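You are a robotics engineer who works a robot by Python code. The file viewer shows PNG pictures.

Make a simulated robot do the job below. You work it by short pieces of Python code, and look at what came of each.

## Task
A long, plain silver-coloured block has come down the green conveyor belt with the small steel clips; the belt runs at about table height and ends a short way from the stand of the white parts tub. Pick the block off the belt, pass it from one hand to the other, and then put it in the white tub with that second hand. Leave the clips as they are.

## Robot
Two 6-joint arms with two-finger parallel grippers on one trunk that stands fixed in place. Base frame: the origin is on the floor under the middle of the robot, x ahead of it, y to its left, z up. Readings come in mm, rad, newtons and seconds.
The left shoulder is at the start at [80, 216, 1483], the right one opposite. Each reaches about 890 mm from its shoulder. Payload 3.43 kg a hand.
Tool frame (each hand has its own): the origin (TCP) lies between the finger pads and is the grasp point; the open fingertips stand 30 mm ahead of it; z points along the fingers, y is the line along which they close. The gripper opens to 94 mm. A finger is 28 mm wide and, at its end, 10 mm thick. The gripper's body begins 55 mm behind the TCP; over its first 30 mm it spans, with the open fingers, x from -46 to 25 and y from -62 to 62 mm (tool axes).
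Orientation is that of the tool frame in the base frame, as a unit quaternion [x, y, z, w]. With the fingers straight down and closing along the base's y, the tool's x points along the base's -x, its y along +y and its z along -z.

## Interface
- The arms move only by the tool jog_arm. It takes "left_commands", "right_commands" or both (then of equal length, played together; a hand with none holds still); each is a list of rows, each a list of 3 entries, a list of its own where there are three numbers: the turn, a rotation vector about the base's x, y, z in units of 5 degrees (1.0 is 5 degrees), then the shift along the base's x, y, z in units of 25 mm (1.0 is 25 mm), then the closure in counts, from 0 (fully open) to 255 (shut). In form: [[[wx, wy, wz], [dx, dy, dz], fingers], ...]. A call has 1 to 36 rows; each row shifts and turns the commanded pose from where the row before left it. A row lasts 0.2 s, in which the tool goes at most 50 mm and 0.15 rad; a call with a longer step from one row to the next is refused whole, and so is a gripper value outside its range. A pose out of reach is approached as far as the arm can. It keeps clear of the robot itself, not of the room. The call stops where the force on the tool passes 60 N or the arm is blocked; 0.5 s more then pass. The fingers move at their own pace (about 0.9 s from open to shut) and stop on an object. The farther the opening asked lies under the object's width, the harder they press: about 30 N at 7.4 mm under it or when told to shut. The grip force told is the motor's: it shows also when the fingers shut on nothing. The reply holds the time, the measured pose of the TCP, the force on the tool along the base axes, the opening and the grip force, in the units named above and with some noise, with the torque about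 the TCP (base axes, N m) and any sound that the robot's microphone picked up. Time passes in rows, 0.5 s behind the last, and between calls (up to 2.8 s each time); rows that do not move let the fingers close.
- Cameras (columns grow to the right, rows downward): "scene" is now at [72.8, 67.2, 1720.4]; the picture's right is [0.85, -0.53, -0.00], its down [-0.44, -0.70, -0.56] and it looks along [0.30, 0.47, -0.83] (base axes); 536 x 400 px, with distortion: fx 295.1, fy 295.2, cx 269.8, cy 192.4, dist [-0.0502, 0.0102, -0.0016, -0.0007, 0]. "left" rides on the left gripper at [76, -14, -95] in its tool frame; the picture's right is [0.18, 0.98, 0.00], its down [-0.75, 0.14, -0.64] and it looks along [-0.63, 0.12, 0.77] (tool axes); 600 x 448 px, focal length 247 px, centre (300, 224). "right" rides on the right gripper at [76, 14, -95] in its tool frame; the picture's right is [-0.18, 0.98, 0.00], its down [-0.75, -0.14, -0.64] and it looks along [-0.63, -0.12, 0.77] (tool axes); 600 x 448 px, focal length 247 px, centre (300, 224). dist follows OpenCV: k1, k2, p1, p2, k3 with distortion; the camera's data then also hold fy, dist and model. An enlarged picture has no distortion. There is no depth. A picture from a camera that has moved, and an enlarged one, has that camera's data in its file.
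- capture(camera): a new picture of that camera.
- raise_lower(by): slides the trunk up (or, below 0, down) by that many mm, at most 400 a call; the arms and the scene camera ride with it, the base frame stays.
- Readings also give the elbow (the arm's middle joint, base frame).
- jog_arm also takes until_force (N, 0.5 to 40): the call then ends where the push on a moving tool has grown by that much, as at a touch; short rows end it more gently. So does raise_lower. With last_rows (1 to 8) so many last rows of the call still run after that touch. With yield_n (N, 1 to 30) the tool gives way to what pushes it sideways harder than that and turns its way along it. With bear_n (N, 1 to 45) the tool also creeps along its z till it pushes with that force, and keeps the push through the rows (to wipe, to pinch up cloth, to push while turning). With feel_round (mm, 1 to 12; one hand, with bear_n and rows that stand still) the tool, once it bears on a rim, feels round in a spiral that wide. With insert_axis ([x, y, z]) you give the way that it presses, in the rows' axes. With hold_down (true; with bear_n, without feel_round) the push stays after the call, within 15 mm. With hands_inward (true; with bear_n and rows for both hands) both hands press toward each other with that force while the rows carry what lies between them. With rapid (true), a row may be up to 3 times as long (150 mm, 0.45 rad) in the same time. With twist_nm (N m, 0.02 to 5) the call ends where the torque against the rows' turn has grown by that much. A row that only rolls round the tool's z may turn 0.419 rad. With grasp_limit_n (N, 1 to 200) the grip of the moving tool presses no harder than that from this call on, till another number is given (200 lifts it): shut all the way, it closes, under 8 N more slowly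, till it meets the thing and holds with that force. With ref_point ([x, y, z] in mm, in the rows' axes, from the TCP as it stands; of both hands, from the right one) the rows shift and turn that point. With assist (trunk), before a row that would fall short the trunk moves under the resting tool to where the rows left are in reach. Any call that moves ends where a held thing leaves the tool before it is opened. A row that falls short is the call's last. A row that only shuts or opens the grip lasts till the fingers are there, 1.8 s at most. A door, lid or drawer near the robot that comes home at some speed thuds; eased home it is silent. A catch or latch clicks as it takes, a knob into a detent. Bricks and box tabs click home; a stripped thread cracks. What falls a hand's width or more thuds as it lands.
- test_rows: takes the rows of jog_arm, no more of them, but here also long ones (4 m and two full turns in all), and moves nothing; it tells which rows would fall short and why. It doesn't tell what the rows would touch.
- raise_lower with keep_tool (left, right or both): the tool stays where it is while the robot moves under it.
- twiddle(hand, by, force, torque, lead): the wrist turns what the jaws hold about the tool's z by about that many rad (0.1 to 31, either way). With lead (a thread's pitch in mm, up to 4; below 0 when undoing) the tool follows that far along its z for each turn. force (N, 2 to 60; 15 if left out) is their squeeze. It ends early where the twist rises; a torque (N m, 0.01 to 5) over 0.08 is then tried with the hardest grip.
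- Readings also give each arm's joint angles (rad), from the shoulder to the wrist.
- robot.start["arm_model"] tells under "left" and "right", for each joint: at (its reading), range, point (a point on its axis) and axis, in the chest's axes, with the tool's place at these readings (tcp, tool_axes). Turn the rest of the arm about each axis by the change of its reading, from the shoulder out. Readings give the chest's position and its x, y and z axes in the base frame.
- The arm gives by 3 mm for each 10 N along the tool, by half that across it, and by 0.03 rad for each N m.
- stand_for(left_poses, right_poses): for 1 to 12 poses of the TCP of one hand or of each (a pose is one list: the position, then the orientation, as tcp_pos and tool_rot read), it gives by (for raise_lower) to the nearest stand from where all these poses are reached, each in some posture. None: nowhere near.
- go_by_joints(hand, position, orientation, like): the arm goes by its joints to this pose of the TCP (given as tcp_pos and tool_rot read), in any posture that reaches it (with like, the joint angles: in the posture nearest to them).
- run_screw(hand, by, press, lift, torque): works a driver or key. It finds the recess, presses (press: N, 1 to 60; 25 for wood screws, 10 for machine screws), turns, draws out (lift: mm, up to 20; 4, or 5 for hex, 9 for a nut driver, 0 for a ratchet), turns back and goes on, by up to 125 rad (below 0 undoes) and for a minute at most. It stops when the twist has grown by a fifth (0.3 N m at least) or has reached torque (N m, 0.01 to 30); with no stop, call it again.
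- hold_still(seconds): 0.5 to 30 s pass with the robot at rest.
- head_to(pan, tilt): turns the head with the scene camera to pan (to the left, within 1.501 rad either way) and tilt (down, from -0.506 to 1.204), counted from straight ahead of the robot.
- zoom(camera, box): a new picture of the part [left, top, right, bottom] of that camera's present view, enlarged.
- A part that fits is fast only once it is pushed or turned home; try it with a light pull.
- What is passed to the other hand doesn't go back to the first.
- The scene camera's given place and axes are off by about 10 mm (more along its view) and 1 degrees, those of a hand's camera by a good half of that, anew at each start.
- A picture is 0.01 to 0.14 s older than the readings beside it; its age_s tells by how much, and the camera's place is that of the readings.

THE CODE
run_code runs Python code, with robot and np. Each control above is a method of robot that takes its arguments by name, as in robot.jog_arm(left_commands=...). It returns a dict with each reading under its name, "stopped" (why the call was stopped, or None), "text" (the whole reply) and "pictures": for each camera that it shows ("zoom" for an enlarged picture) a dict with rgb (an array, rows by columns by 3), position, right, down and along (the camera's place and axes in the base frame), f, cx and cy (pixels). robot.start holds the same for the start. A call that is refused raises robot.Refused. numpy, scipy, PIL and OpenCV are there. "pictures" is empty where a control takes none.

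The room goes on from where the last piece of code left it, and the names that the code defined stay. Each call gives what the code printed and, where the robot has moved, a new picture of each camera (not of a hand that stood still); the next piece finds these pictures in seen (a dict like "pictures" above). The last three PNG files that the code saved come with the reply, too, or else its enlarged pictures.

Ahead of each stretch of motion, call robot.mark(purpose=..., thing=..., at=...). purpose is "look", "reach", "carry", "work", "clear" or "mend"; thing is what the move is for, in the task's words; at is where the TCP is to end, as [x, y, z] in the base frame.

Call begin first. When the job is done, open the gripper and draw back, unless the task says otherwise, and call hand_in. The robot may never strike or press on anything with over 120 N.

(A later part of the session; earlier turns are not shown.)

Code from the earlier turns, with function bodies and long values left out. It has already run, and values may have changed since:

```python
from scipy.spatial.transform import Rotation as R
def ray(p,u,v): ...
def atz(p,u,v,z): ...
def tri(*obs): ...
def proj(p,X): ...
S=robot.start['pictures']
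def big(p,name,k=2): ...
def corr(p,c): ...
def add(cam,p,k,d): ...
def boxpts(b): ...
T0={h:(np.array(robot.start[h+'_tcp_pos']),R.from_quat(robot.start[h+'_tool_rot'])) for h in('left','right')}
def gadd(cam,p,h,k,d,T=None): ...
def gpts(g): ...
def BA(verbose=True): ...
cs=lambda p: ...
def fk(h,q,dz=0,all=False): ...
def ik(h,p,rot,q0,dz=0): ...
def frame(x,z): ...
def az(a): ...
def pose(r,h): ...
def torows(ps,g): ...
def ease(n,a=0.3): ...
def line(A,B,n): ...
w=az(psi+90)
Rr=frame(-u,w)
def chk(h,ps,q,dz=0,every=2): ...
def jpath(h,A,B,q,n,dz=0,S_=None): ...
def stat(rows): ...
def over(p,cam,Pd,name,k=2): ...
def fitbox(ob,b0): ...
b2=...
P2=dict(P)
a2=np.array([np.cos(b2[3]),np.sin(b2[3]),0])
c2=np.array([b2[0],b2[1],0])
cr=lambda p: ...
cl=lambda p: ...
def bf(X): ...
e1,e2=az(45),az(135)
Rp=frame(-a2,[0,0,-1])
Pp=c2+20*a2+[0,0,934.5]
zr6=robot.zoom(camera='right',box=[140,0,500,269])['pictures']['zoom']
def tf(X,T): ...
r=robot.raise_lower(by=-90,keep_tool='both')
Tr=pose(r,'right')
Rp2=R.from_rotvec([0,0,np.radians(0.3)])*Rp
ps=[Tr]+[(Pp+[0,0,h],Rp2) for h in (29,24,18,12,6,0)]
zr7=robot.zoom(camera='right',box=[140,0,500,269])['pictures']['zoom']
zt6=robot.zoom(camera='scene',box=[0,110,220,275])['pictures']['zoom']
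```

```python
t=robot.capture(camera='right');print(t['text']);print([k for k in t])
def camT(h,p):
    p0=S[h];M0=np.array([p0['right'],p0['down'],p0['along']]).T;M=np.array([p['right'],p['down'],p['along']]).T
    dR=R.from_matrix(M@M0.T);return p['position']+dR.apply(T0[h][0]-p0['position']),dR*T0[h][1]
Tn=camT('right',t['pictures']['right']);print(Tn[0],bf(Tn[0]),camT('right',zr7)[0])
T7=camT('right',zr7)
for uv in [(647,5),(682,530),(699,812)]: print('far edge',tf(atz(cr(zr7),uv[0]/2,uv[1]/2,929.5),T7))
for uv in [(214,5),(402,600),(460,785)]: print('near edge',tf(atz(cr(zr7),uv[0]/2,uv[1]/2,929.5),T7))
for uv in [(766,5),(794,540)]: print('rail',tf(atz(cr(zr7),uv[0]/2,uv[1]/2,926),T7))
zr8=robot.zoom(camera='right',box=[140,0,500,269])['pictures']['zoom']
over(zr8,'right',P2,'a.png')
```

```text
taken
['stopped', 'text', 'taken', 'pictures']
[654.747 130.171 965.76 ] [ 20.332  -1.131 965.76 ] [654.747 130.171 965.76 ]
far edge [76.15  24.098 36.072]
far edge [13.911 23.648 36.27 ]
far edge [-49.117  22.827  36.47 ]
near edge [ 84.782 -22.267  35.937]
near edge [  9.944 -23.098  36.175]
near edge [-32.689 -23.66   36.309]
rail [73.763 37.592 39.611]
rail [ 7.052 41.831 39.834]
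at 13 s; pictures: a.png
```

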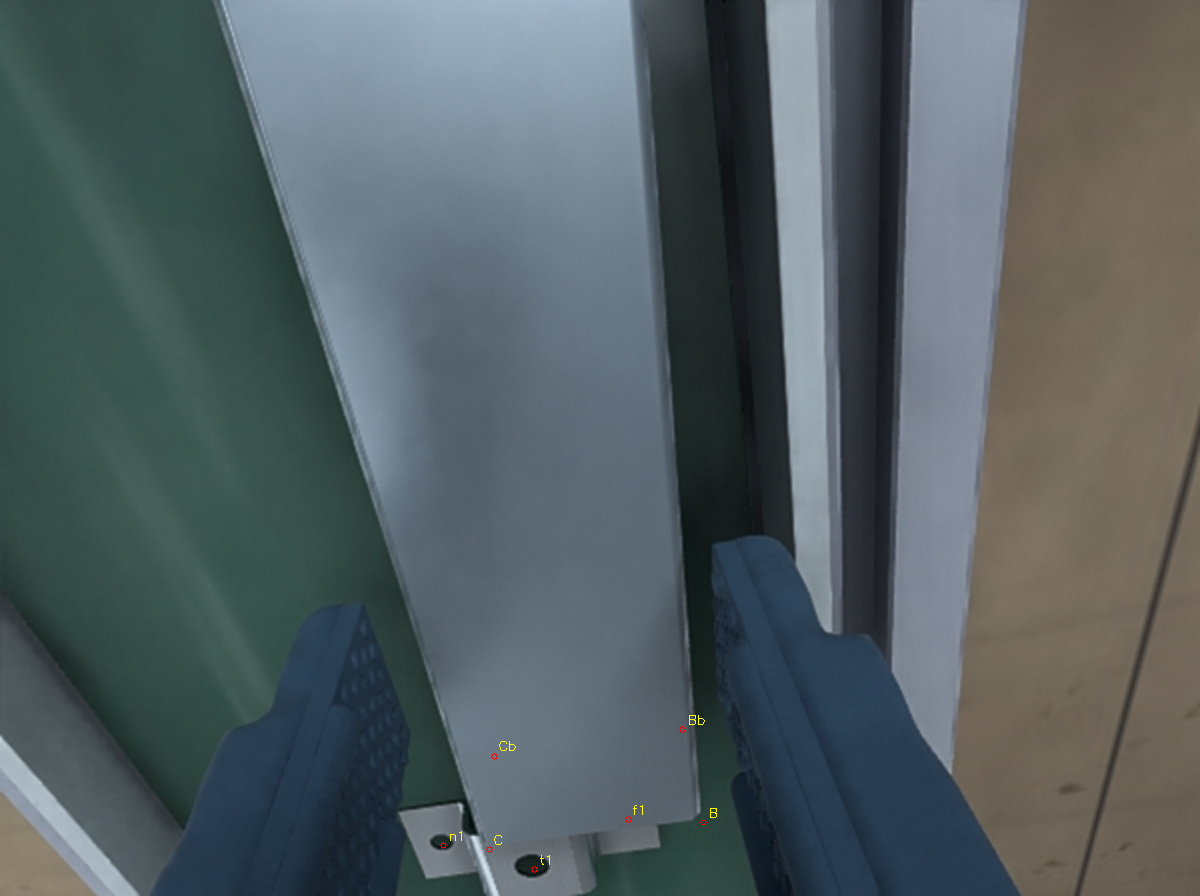

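```python
r=robot.raise_lower(by=-30.5,until_force=8)
print(r['text'])
```

```text
clock: 15.6
left_tcp_pos: [431.2, 269.2, 1070.1]
left_tool_rot: [-0.153, 0.69, -0.69, 0.155]
left_wrist_force: [0.3, -0.1, 0.3]
left_wrist_torque: [-0.01, 0.0, -0.02]
left_gripper_width: 93.9
left_grasp_force: 0.0
left_joint angles: [0.737, 0.129, 0.0, 2.11, 1.758, -1.803, 0.688]
left_elbow: [140.9, 274.1, 902.0]
right_tcp_pos: [654.7, 130.8, 935.7]
right_tool_rot: [0.417, 0.909, 0.001, 0.0]
right_wrist_force: [0.0, 0.2, -0.1]
right_wrist_torque: [0.0, 0.01, 0.02]
right_gripper_width: 53.1
right_grasp_force: 0.1
right_joint angles: [-0.543, 1.379, 0.0, 0.04, 0.0, -1.417, 1.403]
right_elbow: [390.5, -27.8, 1222.3]
trunk travel left (down, up): [-590.0, 250.0]
chest position: [0.5, -0.5, 1259.0]
chest axes: [[1.0, 0.0, -0.0004], [0.0, 1.0, -0.0001], [0.0004, 0.0001, 1.0]]
head pan, tilt: [0.421, 0.723]
at 16 s; pictures: scene, right, left
```

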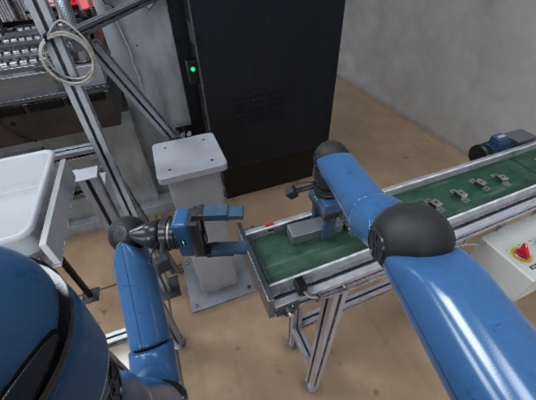

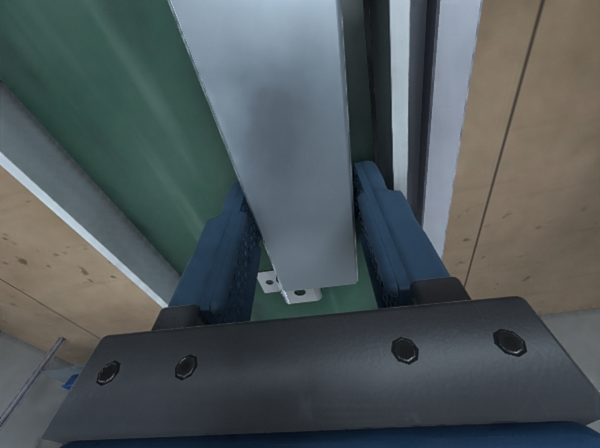

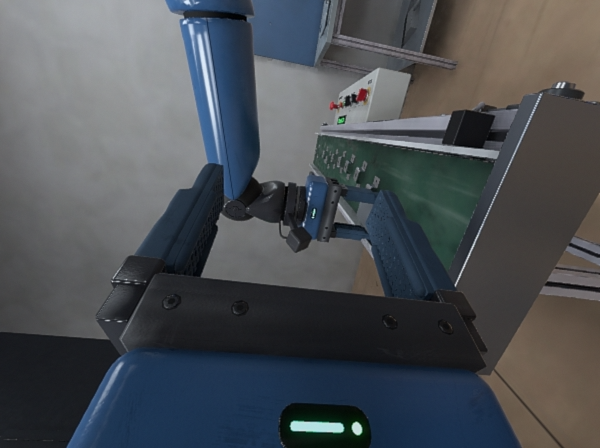

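```python
Z=[0,0,0]
r=robot.jog_arm(right_commands=[[Z,Z,255],[Z,Z,255]])
print(r['text'])
Tg=pose(r,'right')
zr9=robot.zoom(camera='right',box=[100,0,520,314])['pictures']['zoom']
over(zr9,'right',P2,'a.png')
```

```text
clock: 16.8
left_tcp_pos: [431.0, 269.2, 1070.0]
left_tool_rot: [-0.154, 0.69, -0.69, 0.154]
left_wrist_force: [0.0, -0.5, -0.4]
left_mean force: [-0.03, -0.01, -0.15]
left_wrist_torque: [0.02, 0.0, 0.0]
left_gripper_width: 93.9
left_grasp_force: 0.1
left_joint angles: [0.737, 0.127, 0.0, 2.11, 1.758, -1.805, 0.688]
left_elbow: [140.0, 271.3, 905.2]
right_tcp_pos: [654.6, 130.8, 936.1]
right_tool_rot: [0.417, 0.909, 0.001, 0.0]
right_wrist_force: [-1.1, -1.0, 2.2]
right_mean force: [0.18, 0.11, 0.58]
right_wrist_torque: [-0.04, -0.05, -0.01]
right_gripper_width: 46.4
right_grasp_force: 29.8
right_joint angles: [-0.543, 1.379, 0.0, 0.042, 0.0, -1.421, 1.403]
right_elbow: [390.5, -27.8, 1222.3]
right joints allow a turn about the tool's z of: [1.571, -4.363]
trunk travel left (down, up): [-590.0, 250.0]
chest position: [0.4, -0.5, 1259.0]
chest axes: [[1.0, 0.0, -0.0003], [0.0, 1.0, -0.0001], [0.0003, 0.0001, 1.0]]
head pan, tilt: [0.421, 0.723]
at 17 s; pictures: scene, right, a.png
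```

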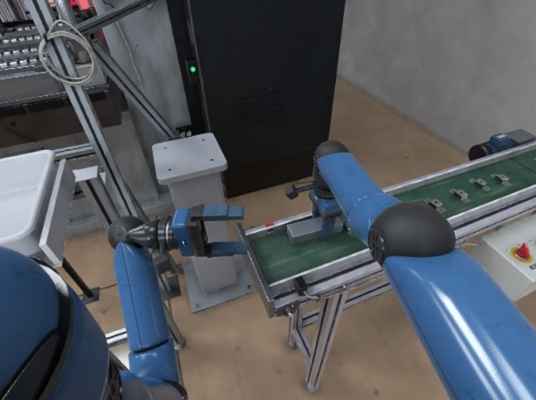

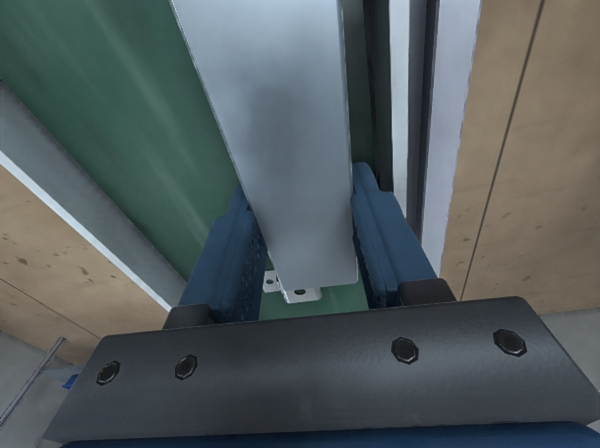

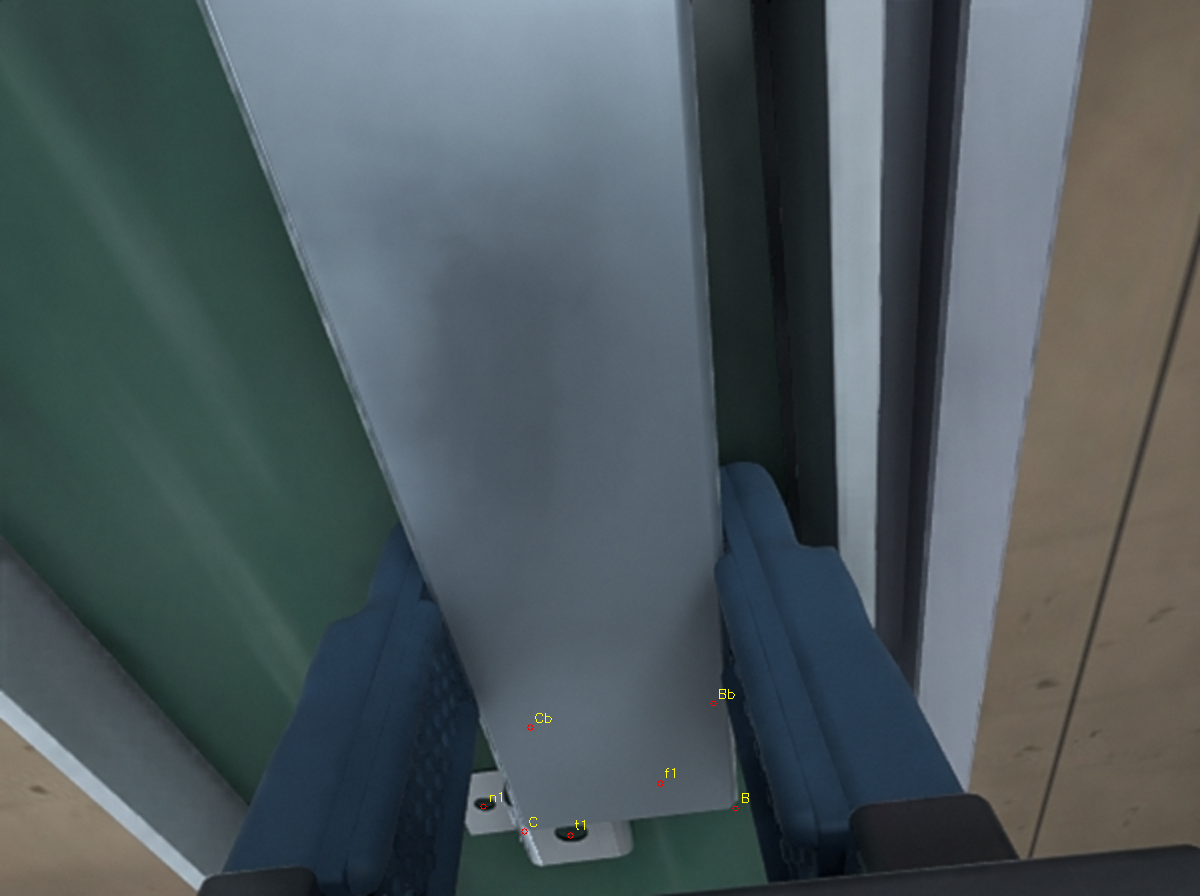

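```python
robot.mark(purpose='carry',thing='silver block',at=[654.6,130.8,1181.0])
r=robot.raise_lower(by=245)
print(r['text'])
BK={k:tf(v,Tg) for k,v in boxpts(b2).items()}
print(BK)
def held(T,B=None): return {k:T[0]+T[1].apply(v) for k,v in (B or BK).items()}
zr10=robot.zoom(camera='right',box=[100,0,520,314])['pictures']['zoom']
Tr=camT('right',zr10)
over(zr10,'right',held(Tr),'a.png')
zs10=robot.zoom(camera='scene',box=[260,170,380,260])['pictures']['zoom'];over(zs10,'scene',held(Tr),'b.png')
```

```text
clock: 20.3
left_tcp_pos: [431.8, 266.5, 1314.5]
left_tool_rot: [-0.154, 0.691, -0.689, 0.154]
left_wrist_force: [-0.3, 0.3, 0.3]
left_wrist_torque: [-0.02, -0.01, -0.02]
left_gripper_width: 93.9
left_grasp_force: 0.1
left_joint angles: [0.735, 0.127, 0.0, 2.11, 1.758, -1.803, 0.688]
left_elbow: [141.5, 272.0, 1147.9]
right_tcp_pos: [655.9, 131.3, 1179.6]
right_tool_rot: [0.417, 0.909, 0.002, 0.0]
right_wrist_force: [-0.4, 0.1, -5.6]
right_wrist_torque: [-0.06, -0.11, 0.0]
right_gripper_width: 46.4
right_grasp_force: 30.1
right_joint angles: [-0.543, 1.388, 0.0, 0.024, 0.002, -1.408, 1.401]
right_elbow: [388.7, -25.2, 1473.7]
trunk travel left (down, up): [-835.0, 5.0]
chest position: [0.8, 0.7, 1502.7]
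chest axes: [[1.0, 0.0, -0.0012], [0.0, 1.0, -0.0004], [0.0012, 0.0004, 1.0]]
head pan, tilt: [0.421, 0.723]
{'A': array([91.33 , 23.134,  5.725]), 'B': array([-51.677,  23.566,   5.607]), 'C': array([-51.814, -21.613,   5.525]), 'D': array([ 91.193, -22.045,   5.643]), 'Ab': array([91.305, 23.079, 36.106]), 'Bb': array([-51.703,  23.511,  35.988]), 'Cb': array([-51.839, -21.669,  35.906]), 'Db': array([ 91.168, -22.101,  36.024])}
at 20 s; pictures: scene, right, left, a.png, b.png
```

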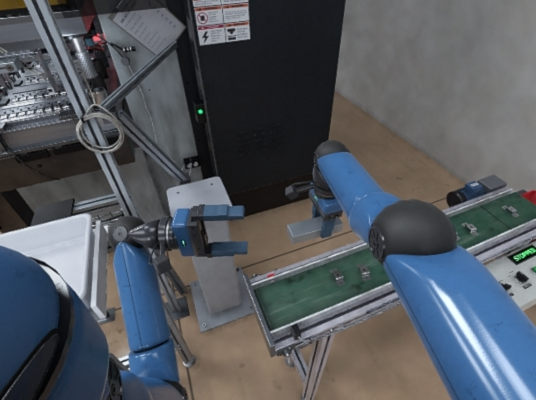

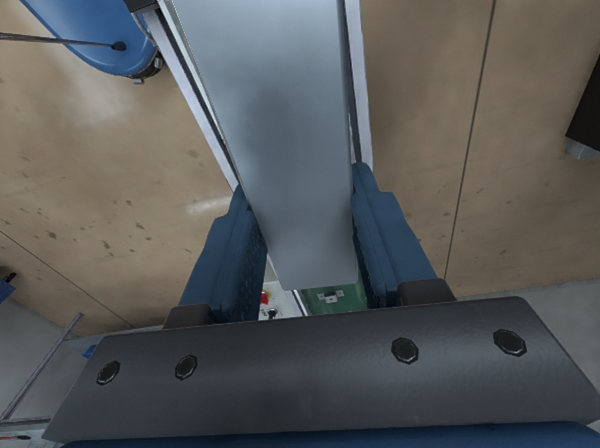

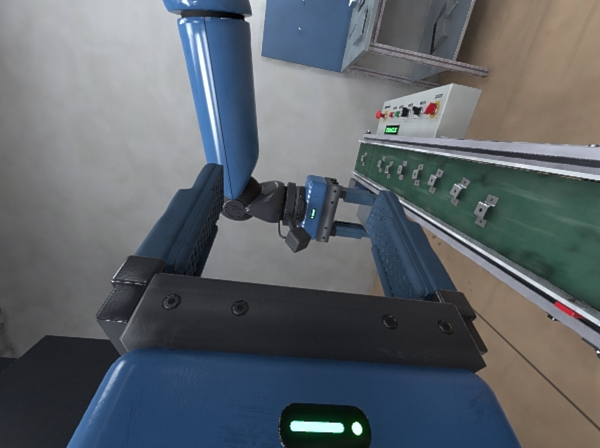

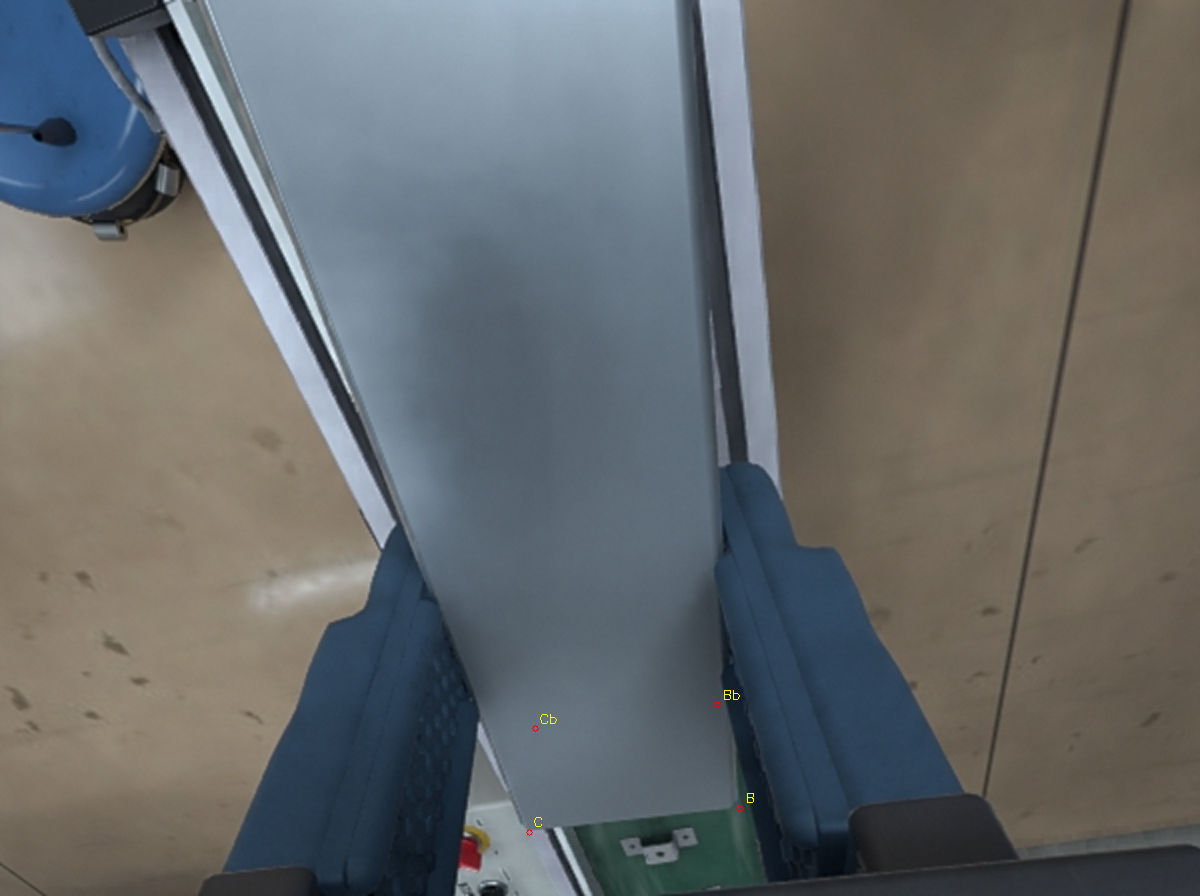

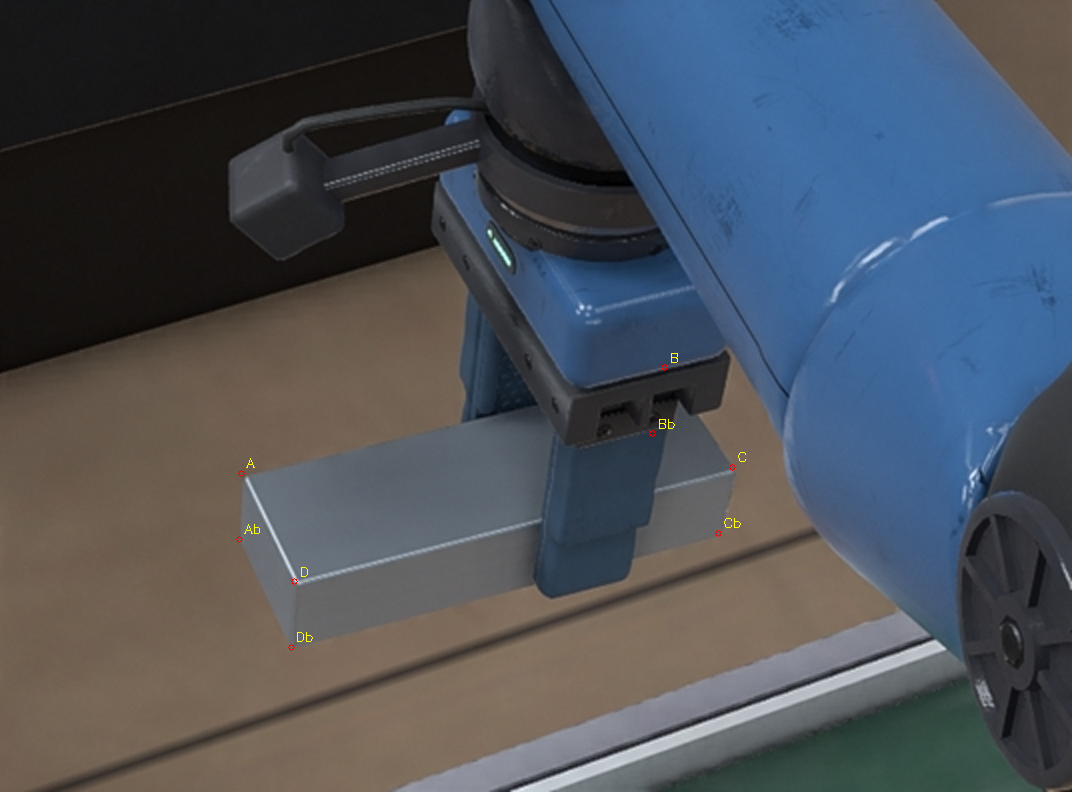

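```python
Tl=pose(r,'left');Tr=pose(r,'right')
Hr=np.array([530,150,1315.])
pr,qh=jpath('right',Tr,(Hr,Rr),[-0.54,1.2,0,0.5,0,-1.7,1.4],18,dz=20)
print(qh,stat(torows(pr,255)))
lf=np.array([Tl[0]+Tl[1].apply([x,y,z]) for x in(-14,14) for y in(-55,-47,47,55) for z in (30,0,-30)])
g=np.array([[x,y,z] for x in np.linspace(-52,91,12) for y in(-23,0,23) for z in(6,36)]+[[95,14,-95]])
for T in pr:
    X=T[0]+T[1].apply(g);print(T[0].round(),np.linalg.norm(X[:,None]-lf[None],axis=2).min().round())
print(robot.test_rows(right_commands=torows(pr,255))['text'])
```

```text
[-0.325  0.672  0.     1.24   1.608 -1.676  0.344] (np.float64(0.167), np.float64(24.0))
[ 656.  131. 1180.] 151.0
[ 655.  132. 1179.] 150.0
[ 653.  136. 1177.] 149.0
[ 650.  142. 1175.] 146.0
[ 646.  150. 1173.] 142.0
[ 640.  160. 1172.] 131.0
[ 633.  170. 1175.] 118.0
[ 625.  179. 1181.] 106.0
[ 617.  186. 1190.] 93.0
[ 608.  191. 1201.] 76.0
[ 598.  192. 1215.] 59.0
[ 588.  191. 1232.] 48.0
[ 576.  187. 1250.] 49.0
[ 564.  180. 1269.] 61.0
[ 552.  171. 1285.] 70.0
[ 543.  163. 1298.] 76.0
[ 536.  156. 1308.] 81.0
[ 531.  152. 1313.] 84.0
[ 530.  150. 1315.] 84.0
right hand would fall short: row 5, 6, 7, 8, 9, 10, 11, 12, 13, 14, 15, 16, 17, 18 (row 5: joint 3 at its end (1 is at the shoulder); short by 13.0 mm and 0.122 rad; another posture of the arm reaches the last pose; with assist the robot looks for a place from which the rows are in reach)
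at 20 s; pictures: scene
```

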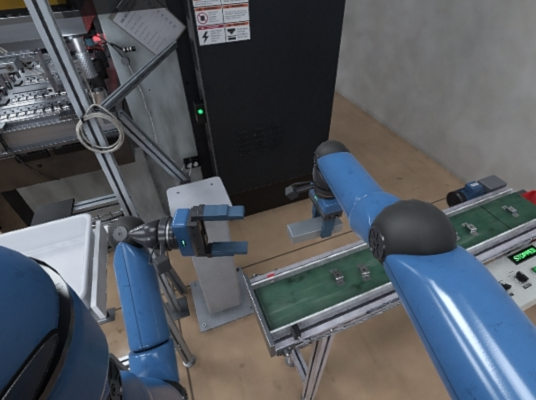

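```python
qa=np.array(r['right_joint angles']);dm=[]
for s_ in np.linspace(0,1,15):
    T=fk('right',qa+(qh-qa)*s_,20);X=T[0]+T[1].apply(g);dm.append(np.linalg.norm(X[:,None]-lf[None],axis=2).min());print(T[0].round(),round(dm[-1]))
if min(dm)>35:
    robot.mark(purpose='carry',thing='silver block',at=Hr.tolist())
    r=robot.go_by_joints(hand='right',position=Hr.tolist(),orientation=Rr.as_quat().tolist(),like=qh.tolist())
    print(r['text'])
    Tr=pose(r,'right')
    zl11=robot.zoom(camera='left',box=[120,0,480,269])['pictures']['zoom'];over(zl11,'left',held(Tr),'a.png')
    zs11=robot.zoom(camera='scene',box=[190,150,370,285])['pictures']['zoom'];over(zs11,'scene',held(Tr),'b.png')
```

```text
[ 655.  131. 1183.] 150
[ 652.  144. 1177.] 148
[ 649.  157. 1174.] 140
[ 646.  169. 1173.] 131
[ 642.  179. 1176.] 121
[ 637.  188. 1182.] 111
[ 631.  194. 1190.] 102
[ 624.  198. 1200.] 90
[ 616.  200. 1213.] 75
[ 606.  199. 1228.] 61
[ 594.  195. 1244.] 53
[ 581.  188. 1261.] 55
[ 566.  178. 1279.] 66
[ 549.  166. 1297.] 75
[ 530.  150. 1315.] 84
Traceback (most recent call last):
  File "code29", line 7, in <module>
    r=robot.go_by_joints(hand='right',position=Hr.tolist(),orientation=Rr.as_quat().tolist(),like=qh.tolist())
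Refused: it found no way there; nothing moved
at 20 s; pictures: scene
```

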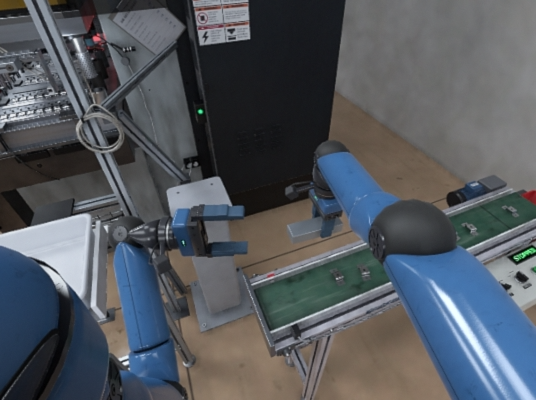

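```python
cands=[(Hr-40*w,Rr),(Hr-80*w,Rr),pr[8],pr[5]]
for T in cands:
    qq,e=ik('right',T[0],T[1],qh,20)
    try:
        robot.mark(purpose='carry',thing='silver block',at=T[0].round(1).tolist())
        r=robot.go_by_joints(hand='right',position=T[0].tolist(),orientation=T[1].as_quat().tolist(),like=qq.tolist())
        print('went',T[0],qq);print(r['text']);break
    except robot.Refused as ex: print(T[0],qq,ex)
```

```text
[ 546.905  113.748 1315.   ] [-0.255  0.691  0.     1.206  1.63  -1.743  0.331] it found no way there; nothing moved
[ 563.809   77.495 1315.   ] [-0.187  0.719  0.     1.154  1.646 -1.808  0.312] it found no way there; nothing moved
[ 616.667  186.107 1189.666] [-0.451  0.999  0.     0.717  0.678 -1.616  0.957] it found no way there; nothing moved
went [ 640.018  159.759 1172.259] [-0.502  1.134  0.     0.503  0.297 -1.591  1.208]
clock: 21.8
left_tcp_pos: [431.6, 268.0, 1315.0]
left_tool_rot: [-0.154, 0.691, -0.689, 0.154]
left_wrist_force: [-0.9, -0.6, 0.8]
left_wrist_torque: [-0.04, -0.03, 0.02]
left_gripper_width: 93.9
left_grasp_force: 0.1
left_joint angles: [0.735, 0.127, 0.0, 2.112, 1.758, -1.803, 0.689]
left_elbow: [141.5, 272.0, 1147.9]
right_tcp_pos: [640.6, 158.8, 1170.2]
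right_tool_rot: [0.336, 0.93, 0.115, -0.097]
right_wrist_force: [-0.3, -0.7, -5.7]
right_wrist_torque: [-0.08, -0.05, -0.02]
right_gripper_width: 46.4
right_grasp_force: 29.8
right_joint angles: [-0.501, 1.121, 0.0, 0.531, 0.298, -1.606, 1.21]
right_elbow: [379.2, -52.8, 1378.2]
trunk travel left (down, up): [-835.0, 5.0]
chest position: [0.5, 0.5, 1502.9]
chest axes: [[1.0, 0.0, -0.001], [0.0, 1.0, -0.0002], [0.001, 0.0002, 1.0]]
head pan, tilt: [0.421, 0.723]
at 22 s; pictures: scene, right
```

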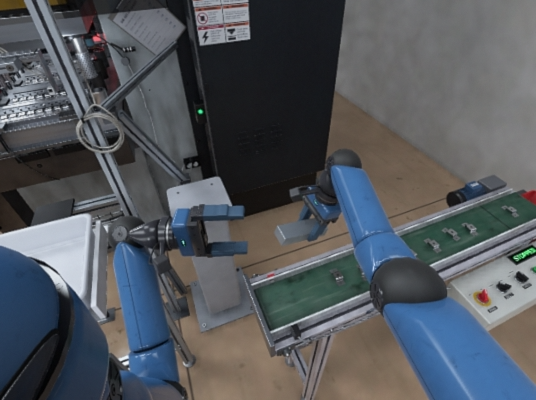

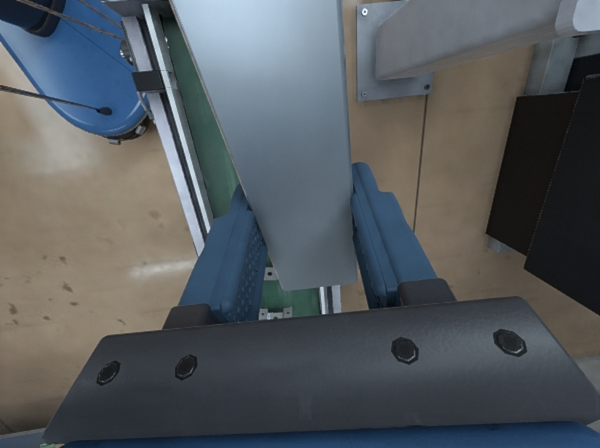

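```python
Tr=pose(r,'right')
pr=line(Tr,(Hr,Rr),17);rows=torows(pr,255);print(stat(rows))
dm=[np.linalg.norm((T[0]+T[1].apply(g))[:,None]-lf[None],axis=2).min().round() for T in pr];print(min(dm))
qq=chk('right',pr,r['right_joint angles'],20,3)
t=robot.test_rows(right_commands=rows)['text'];print(t)
if 'every row' in t and min(dm)>35 and stat(rows)[0]<0.15:
    robot.mark(purpose='carry',thing='silver block',at=Hr.tolist())
    r=robot.jog_arm(right_commands=rows);print(r['text'])
    Tr=pose(r,'right')
    zl11=robot.zoom(camera='left',box=[120,0,480,269])['pictures']['zoom'];over(zl11,'left',held(Tr),'a.png')
    zs11=robot.zoom(camera='scene',box=[190,150,370,285])['pictures']['zoom'];over(zs11,'scene',held(Tr),'b.png')
```

```text
(np.float64(0.137), np.float64(15.3))
61.0
0 [ 641.  159. 1170.] [-0.5   1.13  0.    0.5   0.3  -1.58  1.2 ] 0.0 [[382.0, -51.0, 1384.0], [662.0, 102.0, 1366.0]]
3 [ 632.  158. 1181.] [-0.48  1.01  0.    0.77  0.38 -1.67  1.17] 0.0 [[369.0, -65.0, 1342.0], [652.0, 82.0, 1370.0]]
6 [ 609.  156. 1212.] [-0.42  0.83  0.    1.12  0.66 -1.71  1.03] 0.0 [[347.0, -96.0, 1288.0], [629.0, 30.0, 1372.0]]
9 [ 581.  154. 1249.] [-0.36  0.73  0.    1.28  1.   -1.68  0.83] 0.0 [[331.0, -122.0, 1257.0], [615.0, -16.0, 1358.0]]
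12 [ 553.  152. 1285.] [-0.32  0.68  0.    1.3   1.34 -1.65  0.58] 0.0 [[322.0, -135.0, 1244.0], [613.0, -38.0, 1334.0]]
15 [ 534.  150. 1310.] [-0.32  0.67  0.    1.25  1.57 -1.67  0.38] 0.0 [[321.0, -136.0, 1243.0], [616.0, -37.0, 1318.0]]
17 [ 530.  150. 1315.] [-0.32  0.67  0.    1.24  1.61 -1.68  0.34] 0.0 [[321.0, -135.0, 1244.0], [617.0, -36.0, 1315.0]]
every row is in reach
clock: 26.2
left_tcp_pos: [431.3, 268.1, 1315.1]
left_tool_rot: [-0.154, 0.69, -0.69, 0.154]
left_wrist_force: [0.2, -0.2, -1.4]
left_wrist_torque: [-0.05, 0.03, -0.05]
left_gripper_width: 93.9
left_grasp_force: 0.0
left_joint angles: [0.735, 0.127, 0.0, 2.112, 1.758, -1.803, 0.689]
left_elbow: [143.4, 272.9, 1149.3]
right_tcp_pos: [529.6, 150.7, 1317.0]
right_tool_rot: [-0.152, 0.692, 0.689, -0.152]
right_wrist_force: [0.5, -0.5, -5.5]
right_wrist_torque: [-0.06, -0.18, -0.01]
right_gripper_width: 46.4
right_grasp_force: 30.4
right_joint angles: [-0.325, 0.667, 0.0, 1.264, 1.606, -1.672, 0.361]
right_elbow: [319.6, -138.9, 1242.3]
right joints allow a turn about the tool's z of: [2.618, -3.316]
trunk travel left (down, up): [-835.0, 5.0]
chest position: [2.2, -0.2, 1503.1]
chest axes: [[1.0, 0.0, -0.0008], [0.0, 1.0, -0.0003], [0.0008, 0.0003, 1.0]]
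head pan, tilt: [0.421, 0.723]
at 26 s; pictures: scene, right, a.png, b.png
```

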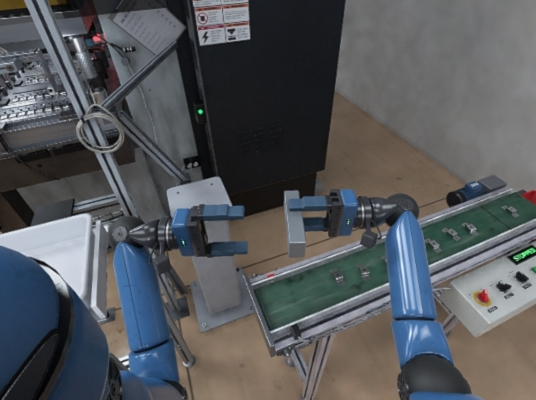

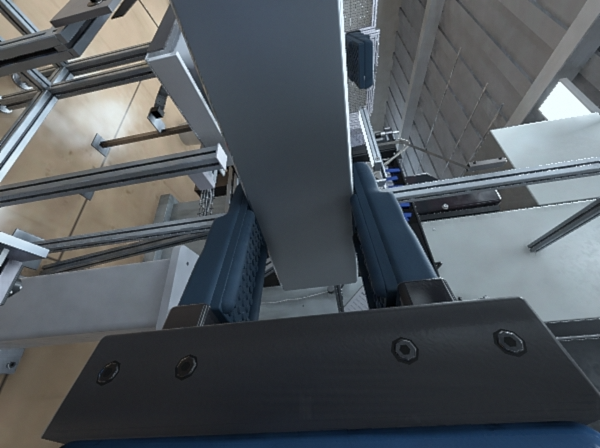

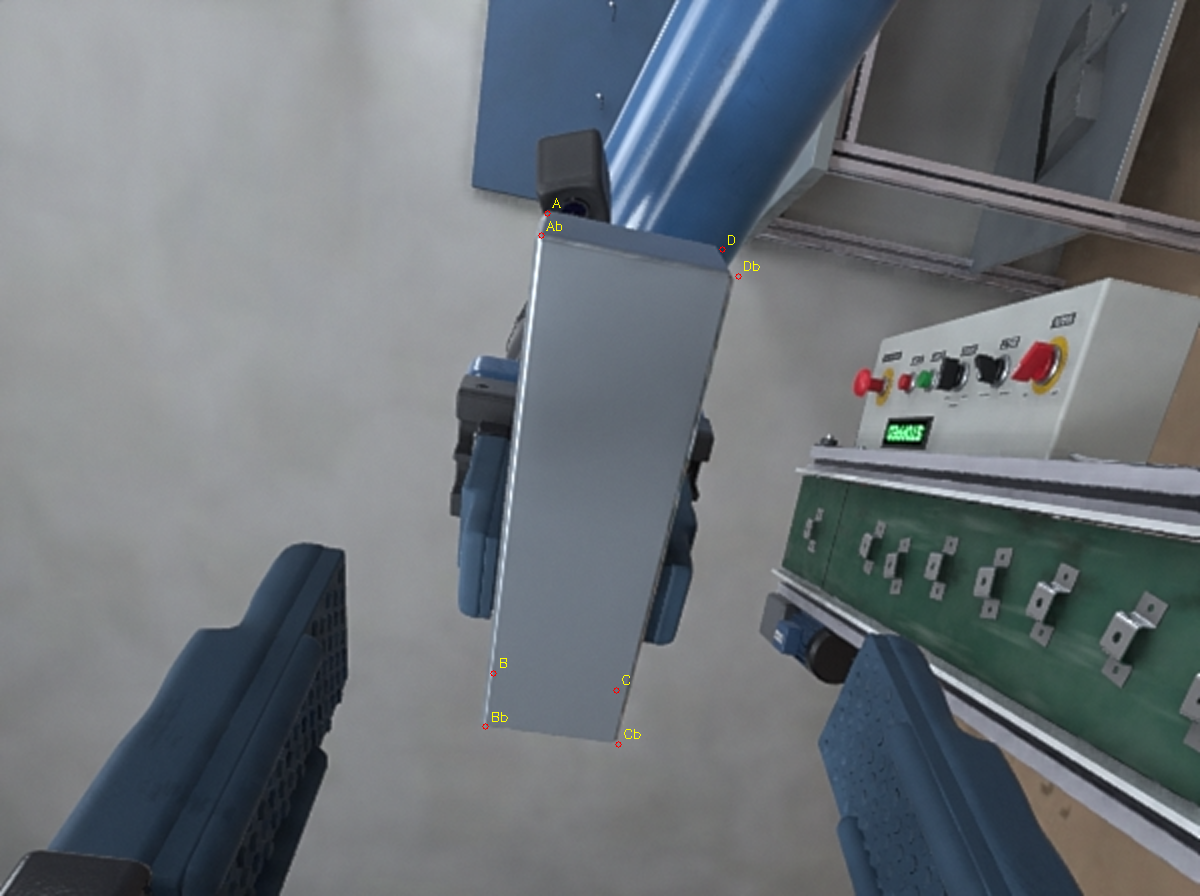

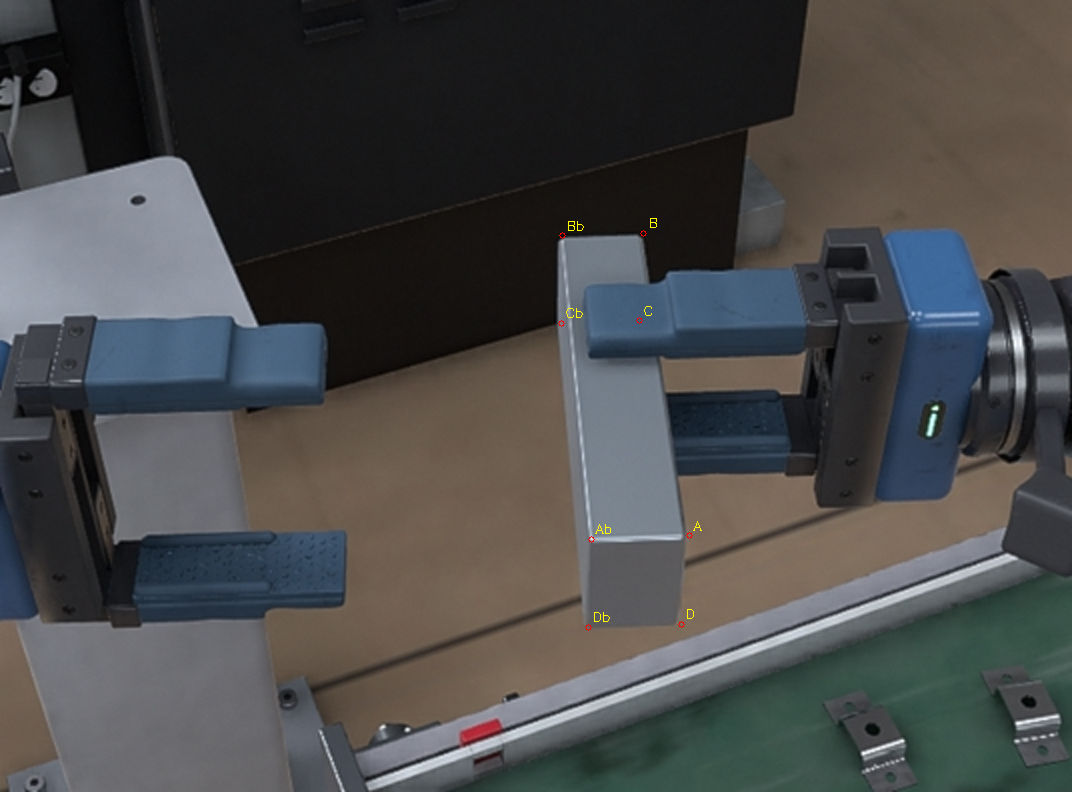

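```python
Tr=camT('right',robot.capture(camera='right')['pictures']['right']);Tr=(Tr[0],pose(r,'right')[1]);print(Tr[0])
Gl=(Tr[0]+Tr[1].apply([39,0,41]),Tr[1]*R.from_rotvec([np.pi,0,0]))
Tl=pose(r,'left');ps=line(Tl,Gl,8);rows=torows(ps,[0,0,30,50,70,85,85,85])
t=robot.test_rows(left_commands=rows+[[Z,Z,128]])['text'];print(t,Gl[0])
if 'every row' in t:
    robot.mark(purpose='reach',thing='silver block',at=Gl[0].round(1).tolist())
    r=robot.jog_arm(left_commands=rows)
    Tl=pose(r,'left');Tr=pose(r,'right');e=tf(Tl[0],Tr);er=np.degrees((Tr[1].inv()*Tl[1]*R.from_rotvec([np.pi,0,0])).as_rotvec());print(e,er,r['stopped'],r['left_wrist_force'],r['right_wrist_force'])
    if r['stopped'] is None and abs(e[1])<1.8 and 38<e[2]<43.5 and np.abs(er).max()<1.2:
        r=robot.jog_arm(left_commands=[[Z,Z,255],[Z,Z,255]])
    print(r['text'])
    zs12=robot.zoom(camera='scene',box=[210,165,370,285])['pictures']['zoom'];big(zs12,'b.png')
```

```text
[ 528.354  151.187 1317.089]
every row is in reach [ 475.742  172.02  1316.954]
[41.168  0.94  42.954] [-0.017  0.079  0.079] None [-0.2, 0.5, -0.5] [0.9, -0.2, -5.5]
clock: 29.9
left_tcp_pos: [474.3, 172.0, 1317.6]
left_tool_rot: [0.154, -0.69, 0.691, -0.15]
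left_wrist_force: [-0.3, 0.2, 1.2]
left_mean force: [-0.08, 0.19, -0.25]
left_wrist_torque: [0.0, 0.0, 0.01]
left_gripper_width: 46.3
left_grasp_force: 29.6
left_joint angles: [0.433, 0.091, 0.0, 2.169, 1.571, -1.571, 0.695]
left_elbow: [140.8, 243.0, 1144.6]
right_tcp_pos: [529.2, 150.2, 1316.5]
right_tool_rot: [-0.15, 0.69, 0.691, -0.154]
right_wrist_force: [-0.1, -0.2, -2.9]
right_mean force: [0.18, 0.02, -3.64]
right_wrist_torque: [-0.03, 0.02, 0.06]
right_gripper_width: 46.4
right_grasp_force: 30.0
right_joint angles: [-0.325, 0.667, 0.0, 1.264, 1.611, -1.672, 0.365]
right_elbow: [319.6, -138.9, 1242.3]
left joints allow a turn about the tool's z of: [3.665, -2.269]
trunk travel left (down, up): [-835.0, 5.0]
chest position: [2.2, -0.3, 1503.1]
chest axes: [[1.0, 0.0, -0.0008], [0.0, 1.0, -0.0002], [0.0008, 0.0002, 1.0]]
head pan, tilt: [0.421, 0.723]
at 30 s; pictures: scene, left, b.png
```

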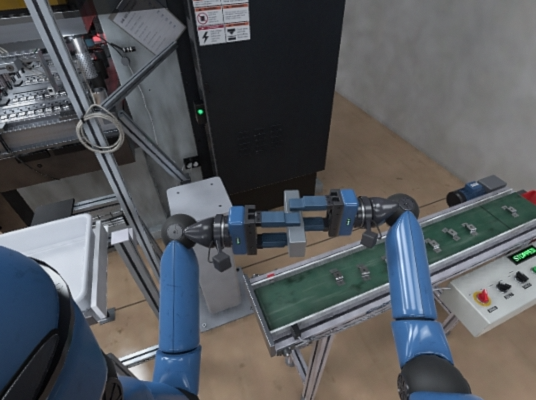

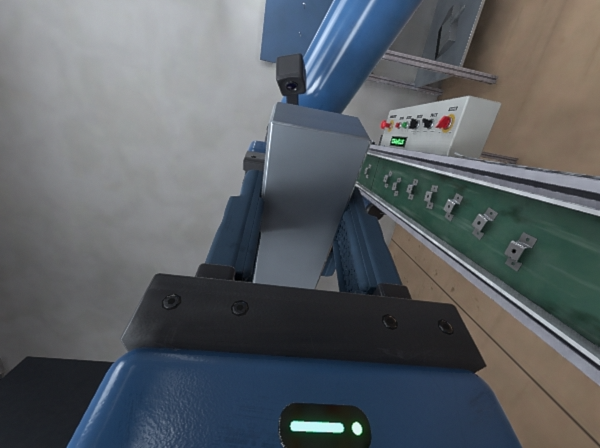

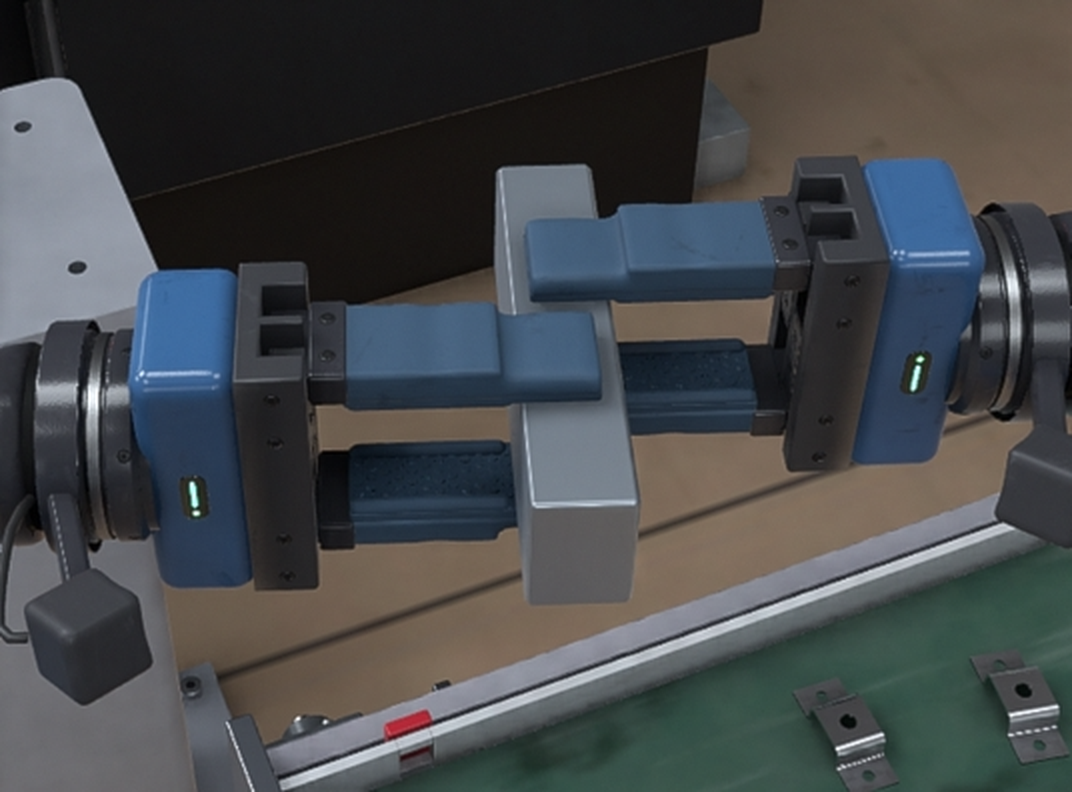

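```python
Tr=pose(r,'right');Tl=pose(r,'left')
BL={k:tf(v,Tl) for k,v in held(Tr).items()};print(BL)
back=(Tr[0]-90*w,Tr[1]);rows=[[Z,Z,0]]+torows(line(Tr,back,6),0)
t=robot.test_rows(right_commands=rows)['text'];print(t)
if 'every row' in t:
    robot.mark(purpose='clear',thing='silver block',at=back[0].round(1).tolist())
    r=robot.jog_arm(right_commands=rows);print(r['text'])
Tl=pose(r,'left')
Pt=755*e1+395*e2;Rt=frame(-e1,[0,0,-1])
pt,qt=jpath('left',Tl,(Pt+[0,0,1175],Rt),r['left_joint angles'],22,dz=20)
print(qt,stat(torows(pt,255)),ik('left',Pt+[0,0,1030],Rt,qt,20))
for T in pt:
    X=np.array(list(held(T,BL).values()));print(T[0].round(),'e1',(T[0]@e1).round(),'e2max',(X@e2).max().round(),'zmin',X[:,2].min().round())
print(robot.test_rows(left_commands=torows(pt,255))['text'])
zr13=robot.zoom(camera='right',box=[120,0,480,269])['pictures']['zoom']
over(zr13,'right',{z:Pt+[0,0,z] for z in (1000,1096,1200,1300,1400,1450)},'a.png')
```

```text
{'A': array([ 50.667, -22.224,  37.177]), 'B': array([-92.34 , -22.743,  37.296]), 'C': array([-92.504,  22.436,  37.253]), 'D': array([50.503, 22.955, 37.135]), 'Ab': array([ 50.642, -22.253,   6.796]), 'Bb': array([-92.365, -22.771,   6.915]), 'Cb': array([-92.529,  22.408,   6.872]), 'Db': array([50.478, 22.926,  6.754])}
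every row is in reach
clock: 32.4
left_tcp_pos: [475.1, 171.4, 1317.5]
left_tool_rot: [0.154, -0.69, 0.691, -0.15]
left_wrist_force: [0.4, -0.2, -0.2]
left_wrist_torque: [0.05, 0.18, -0.01]
left_gripper_width: 46.3
left_grasp_force: 29.8
left_joint angles: [0.431, 0.089, 0.0, 2.168, 1.573, -1.569, 0.691]
left_elbow: [140.8, 243.0, 1144.6]
right_tcp_pos: [566.8, 68.6, 1317.8]
right_tool_rot: [-0.153, 0.691, 0.689, -0.152]
right_wrist_force: [-0.4, 0.4, 0.2]
right_wrist_torque: [-0.01, -0.02, 0.03]
right_gripper_width: 94.1
right_grasp_force: 0.1
right_joint angles: [-0.171, 0.721, 0.0, 1.168, 1.653, -1.822, 0.326]
right_elbow: [343.0, -169.7, 1255.1]
right joints allow a turn about the tool's z of: [2.618, -3.316]
trunk travel left (down, up): [-835.0, 5.0]
chest position: [2.3, -0.2, 1503.1]
chest axes: [[1.0, 0.0, -0.0008], [0.0, 1.0, -0.0003], [0.0008, 0.0003, 1.0]]
head pan, tilt: [0.421, 0.723]
[ 1.286  0.919  0.     0.978 -0.001 -1.896 -0.501] (np.float64(0.133), np.float64(54.1)) (array([ 1.287,  0.946,  0.   ,  0.466, -0.001, -1.412, -0.501]), 2.263966057229872e-13)
[ 475.  171. 1318.] e1 457.0 e2max -204.0 zmin 1295.0
[ 478.  174. 1316.] e1 461.0 e2max -204.0 zmin 1293.0
[ 485.  182. 1311.] e1 472.0 e2max -204.0 zmin 1287.0
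[ 496.  197. 1303.] e1 490.0 e2max -203.0 zmin 1276.0
[ 510.  218. 1292.] e1 515.0 e2max -199.0 zmin 1262.0
[ 527.  247. 1278.] e1 547.0 e2max -192.0 zmin 1244.0
[ 543.  285. 1262.] e1 585.0 e2max -178.0 zmin 1223.0
[ 556.  332. 1243.] e1 628.0 e2max -154.0 zmin 1200.0
[ 563.  381. 1226.] e1 668.0 e2max -123.0 zmin 1178.0
[ 564.  432. 1210.] e1 704.0 e2max -86.0 zmin 1158.0
[ 557.  483. 1196.] e1 736.0 e2max -41.0 zmin 1141.0
[ 543.  534. 1184.] e1 761.0 e2max 7.0 zmin 1128.0
[ 523.  582. 1174.] e1 782.0 e2max 58.0 zmin 1117.0
[ 497.  628. 1167.] e1 796.0 e2max 110.0 zmin 1110.0
[ 465.  671. 1162.] e1 803.0 e2max 164.0 zmin 1106.0
[ 427.  710. 1159.] e1 804.0 e2max 220.0 zmin 1106.0
[ 386.  744. 1160.] e1 799.0 e2max 275.0 zmin 1110.0
[ 348.  770. 1162.] e1 790.0 e2max 320.0 zmin 1115.0
[ 315.  788. 1166.] e1 780.0 e2max 357.0 zmin 1122.0
[ 289.  800. 1169.] e1 770.0 e2max 384.0 zmin 1128.0
[ 270.  808. 1172.] e1 762.0 e2max 403.0 zmin 1133.0
[ 258.  812. 1174.] e1 757.0 e2max 414.0 zmin 1137.0
[ 255.  813. 1175.] e1 755.0 e2max 418.0 zmin 1138.0
every row is in reach
at 32 s; pictures: scene, right, a.png
```

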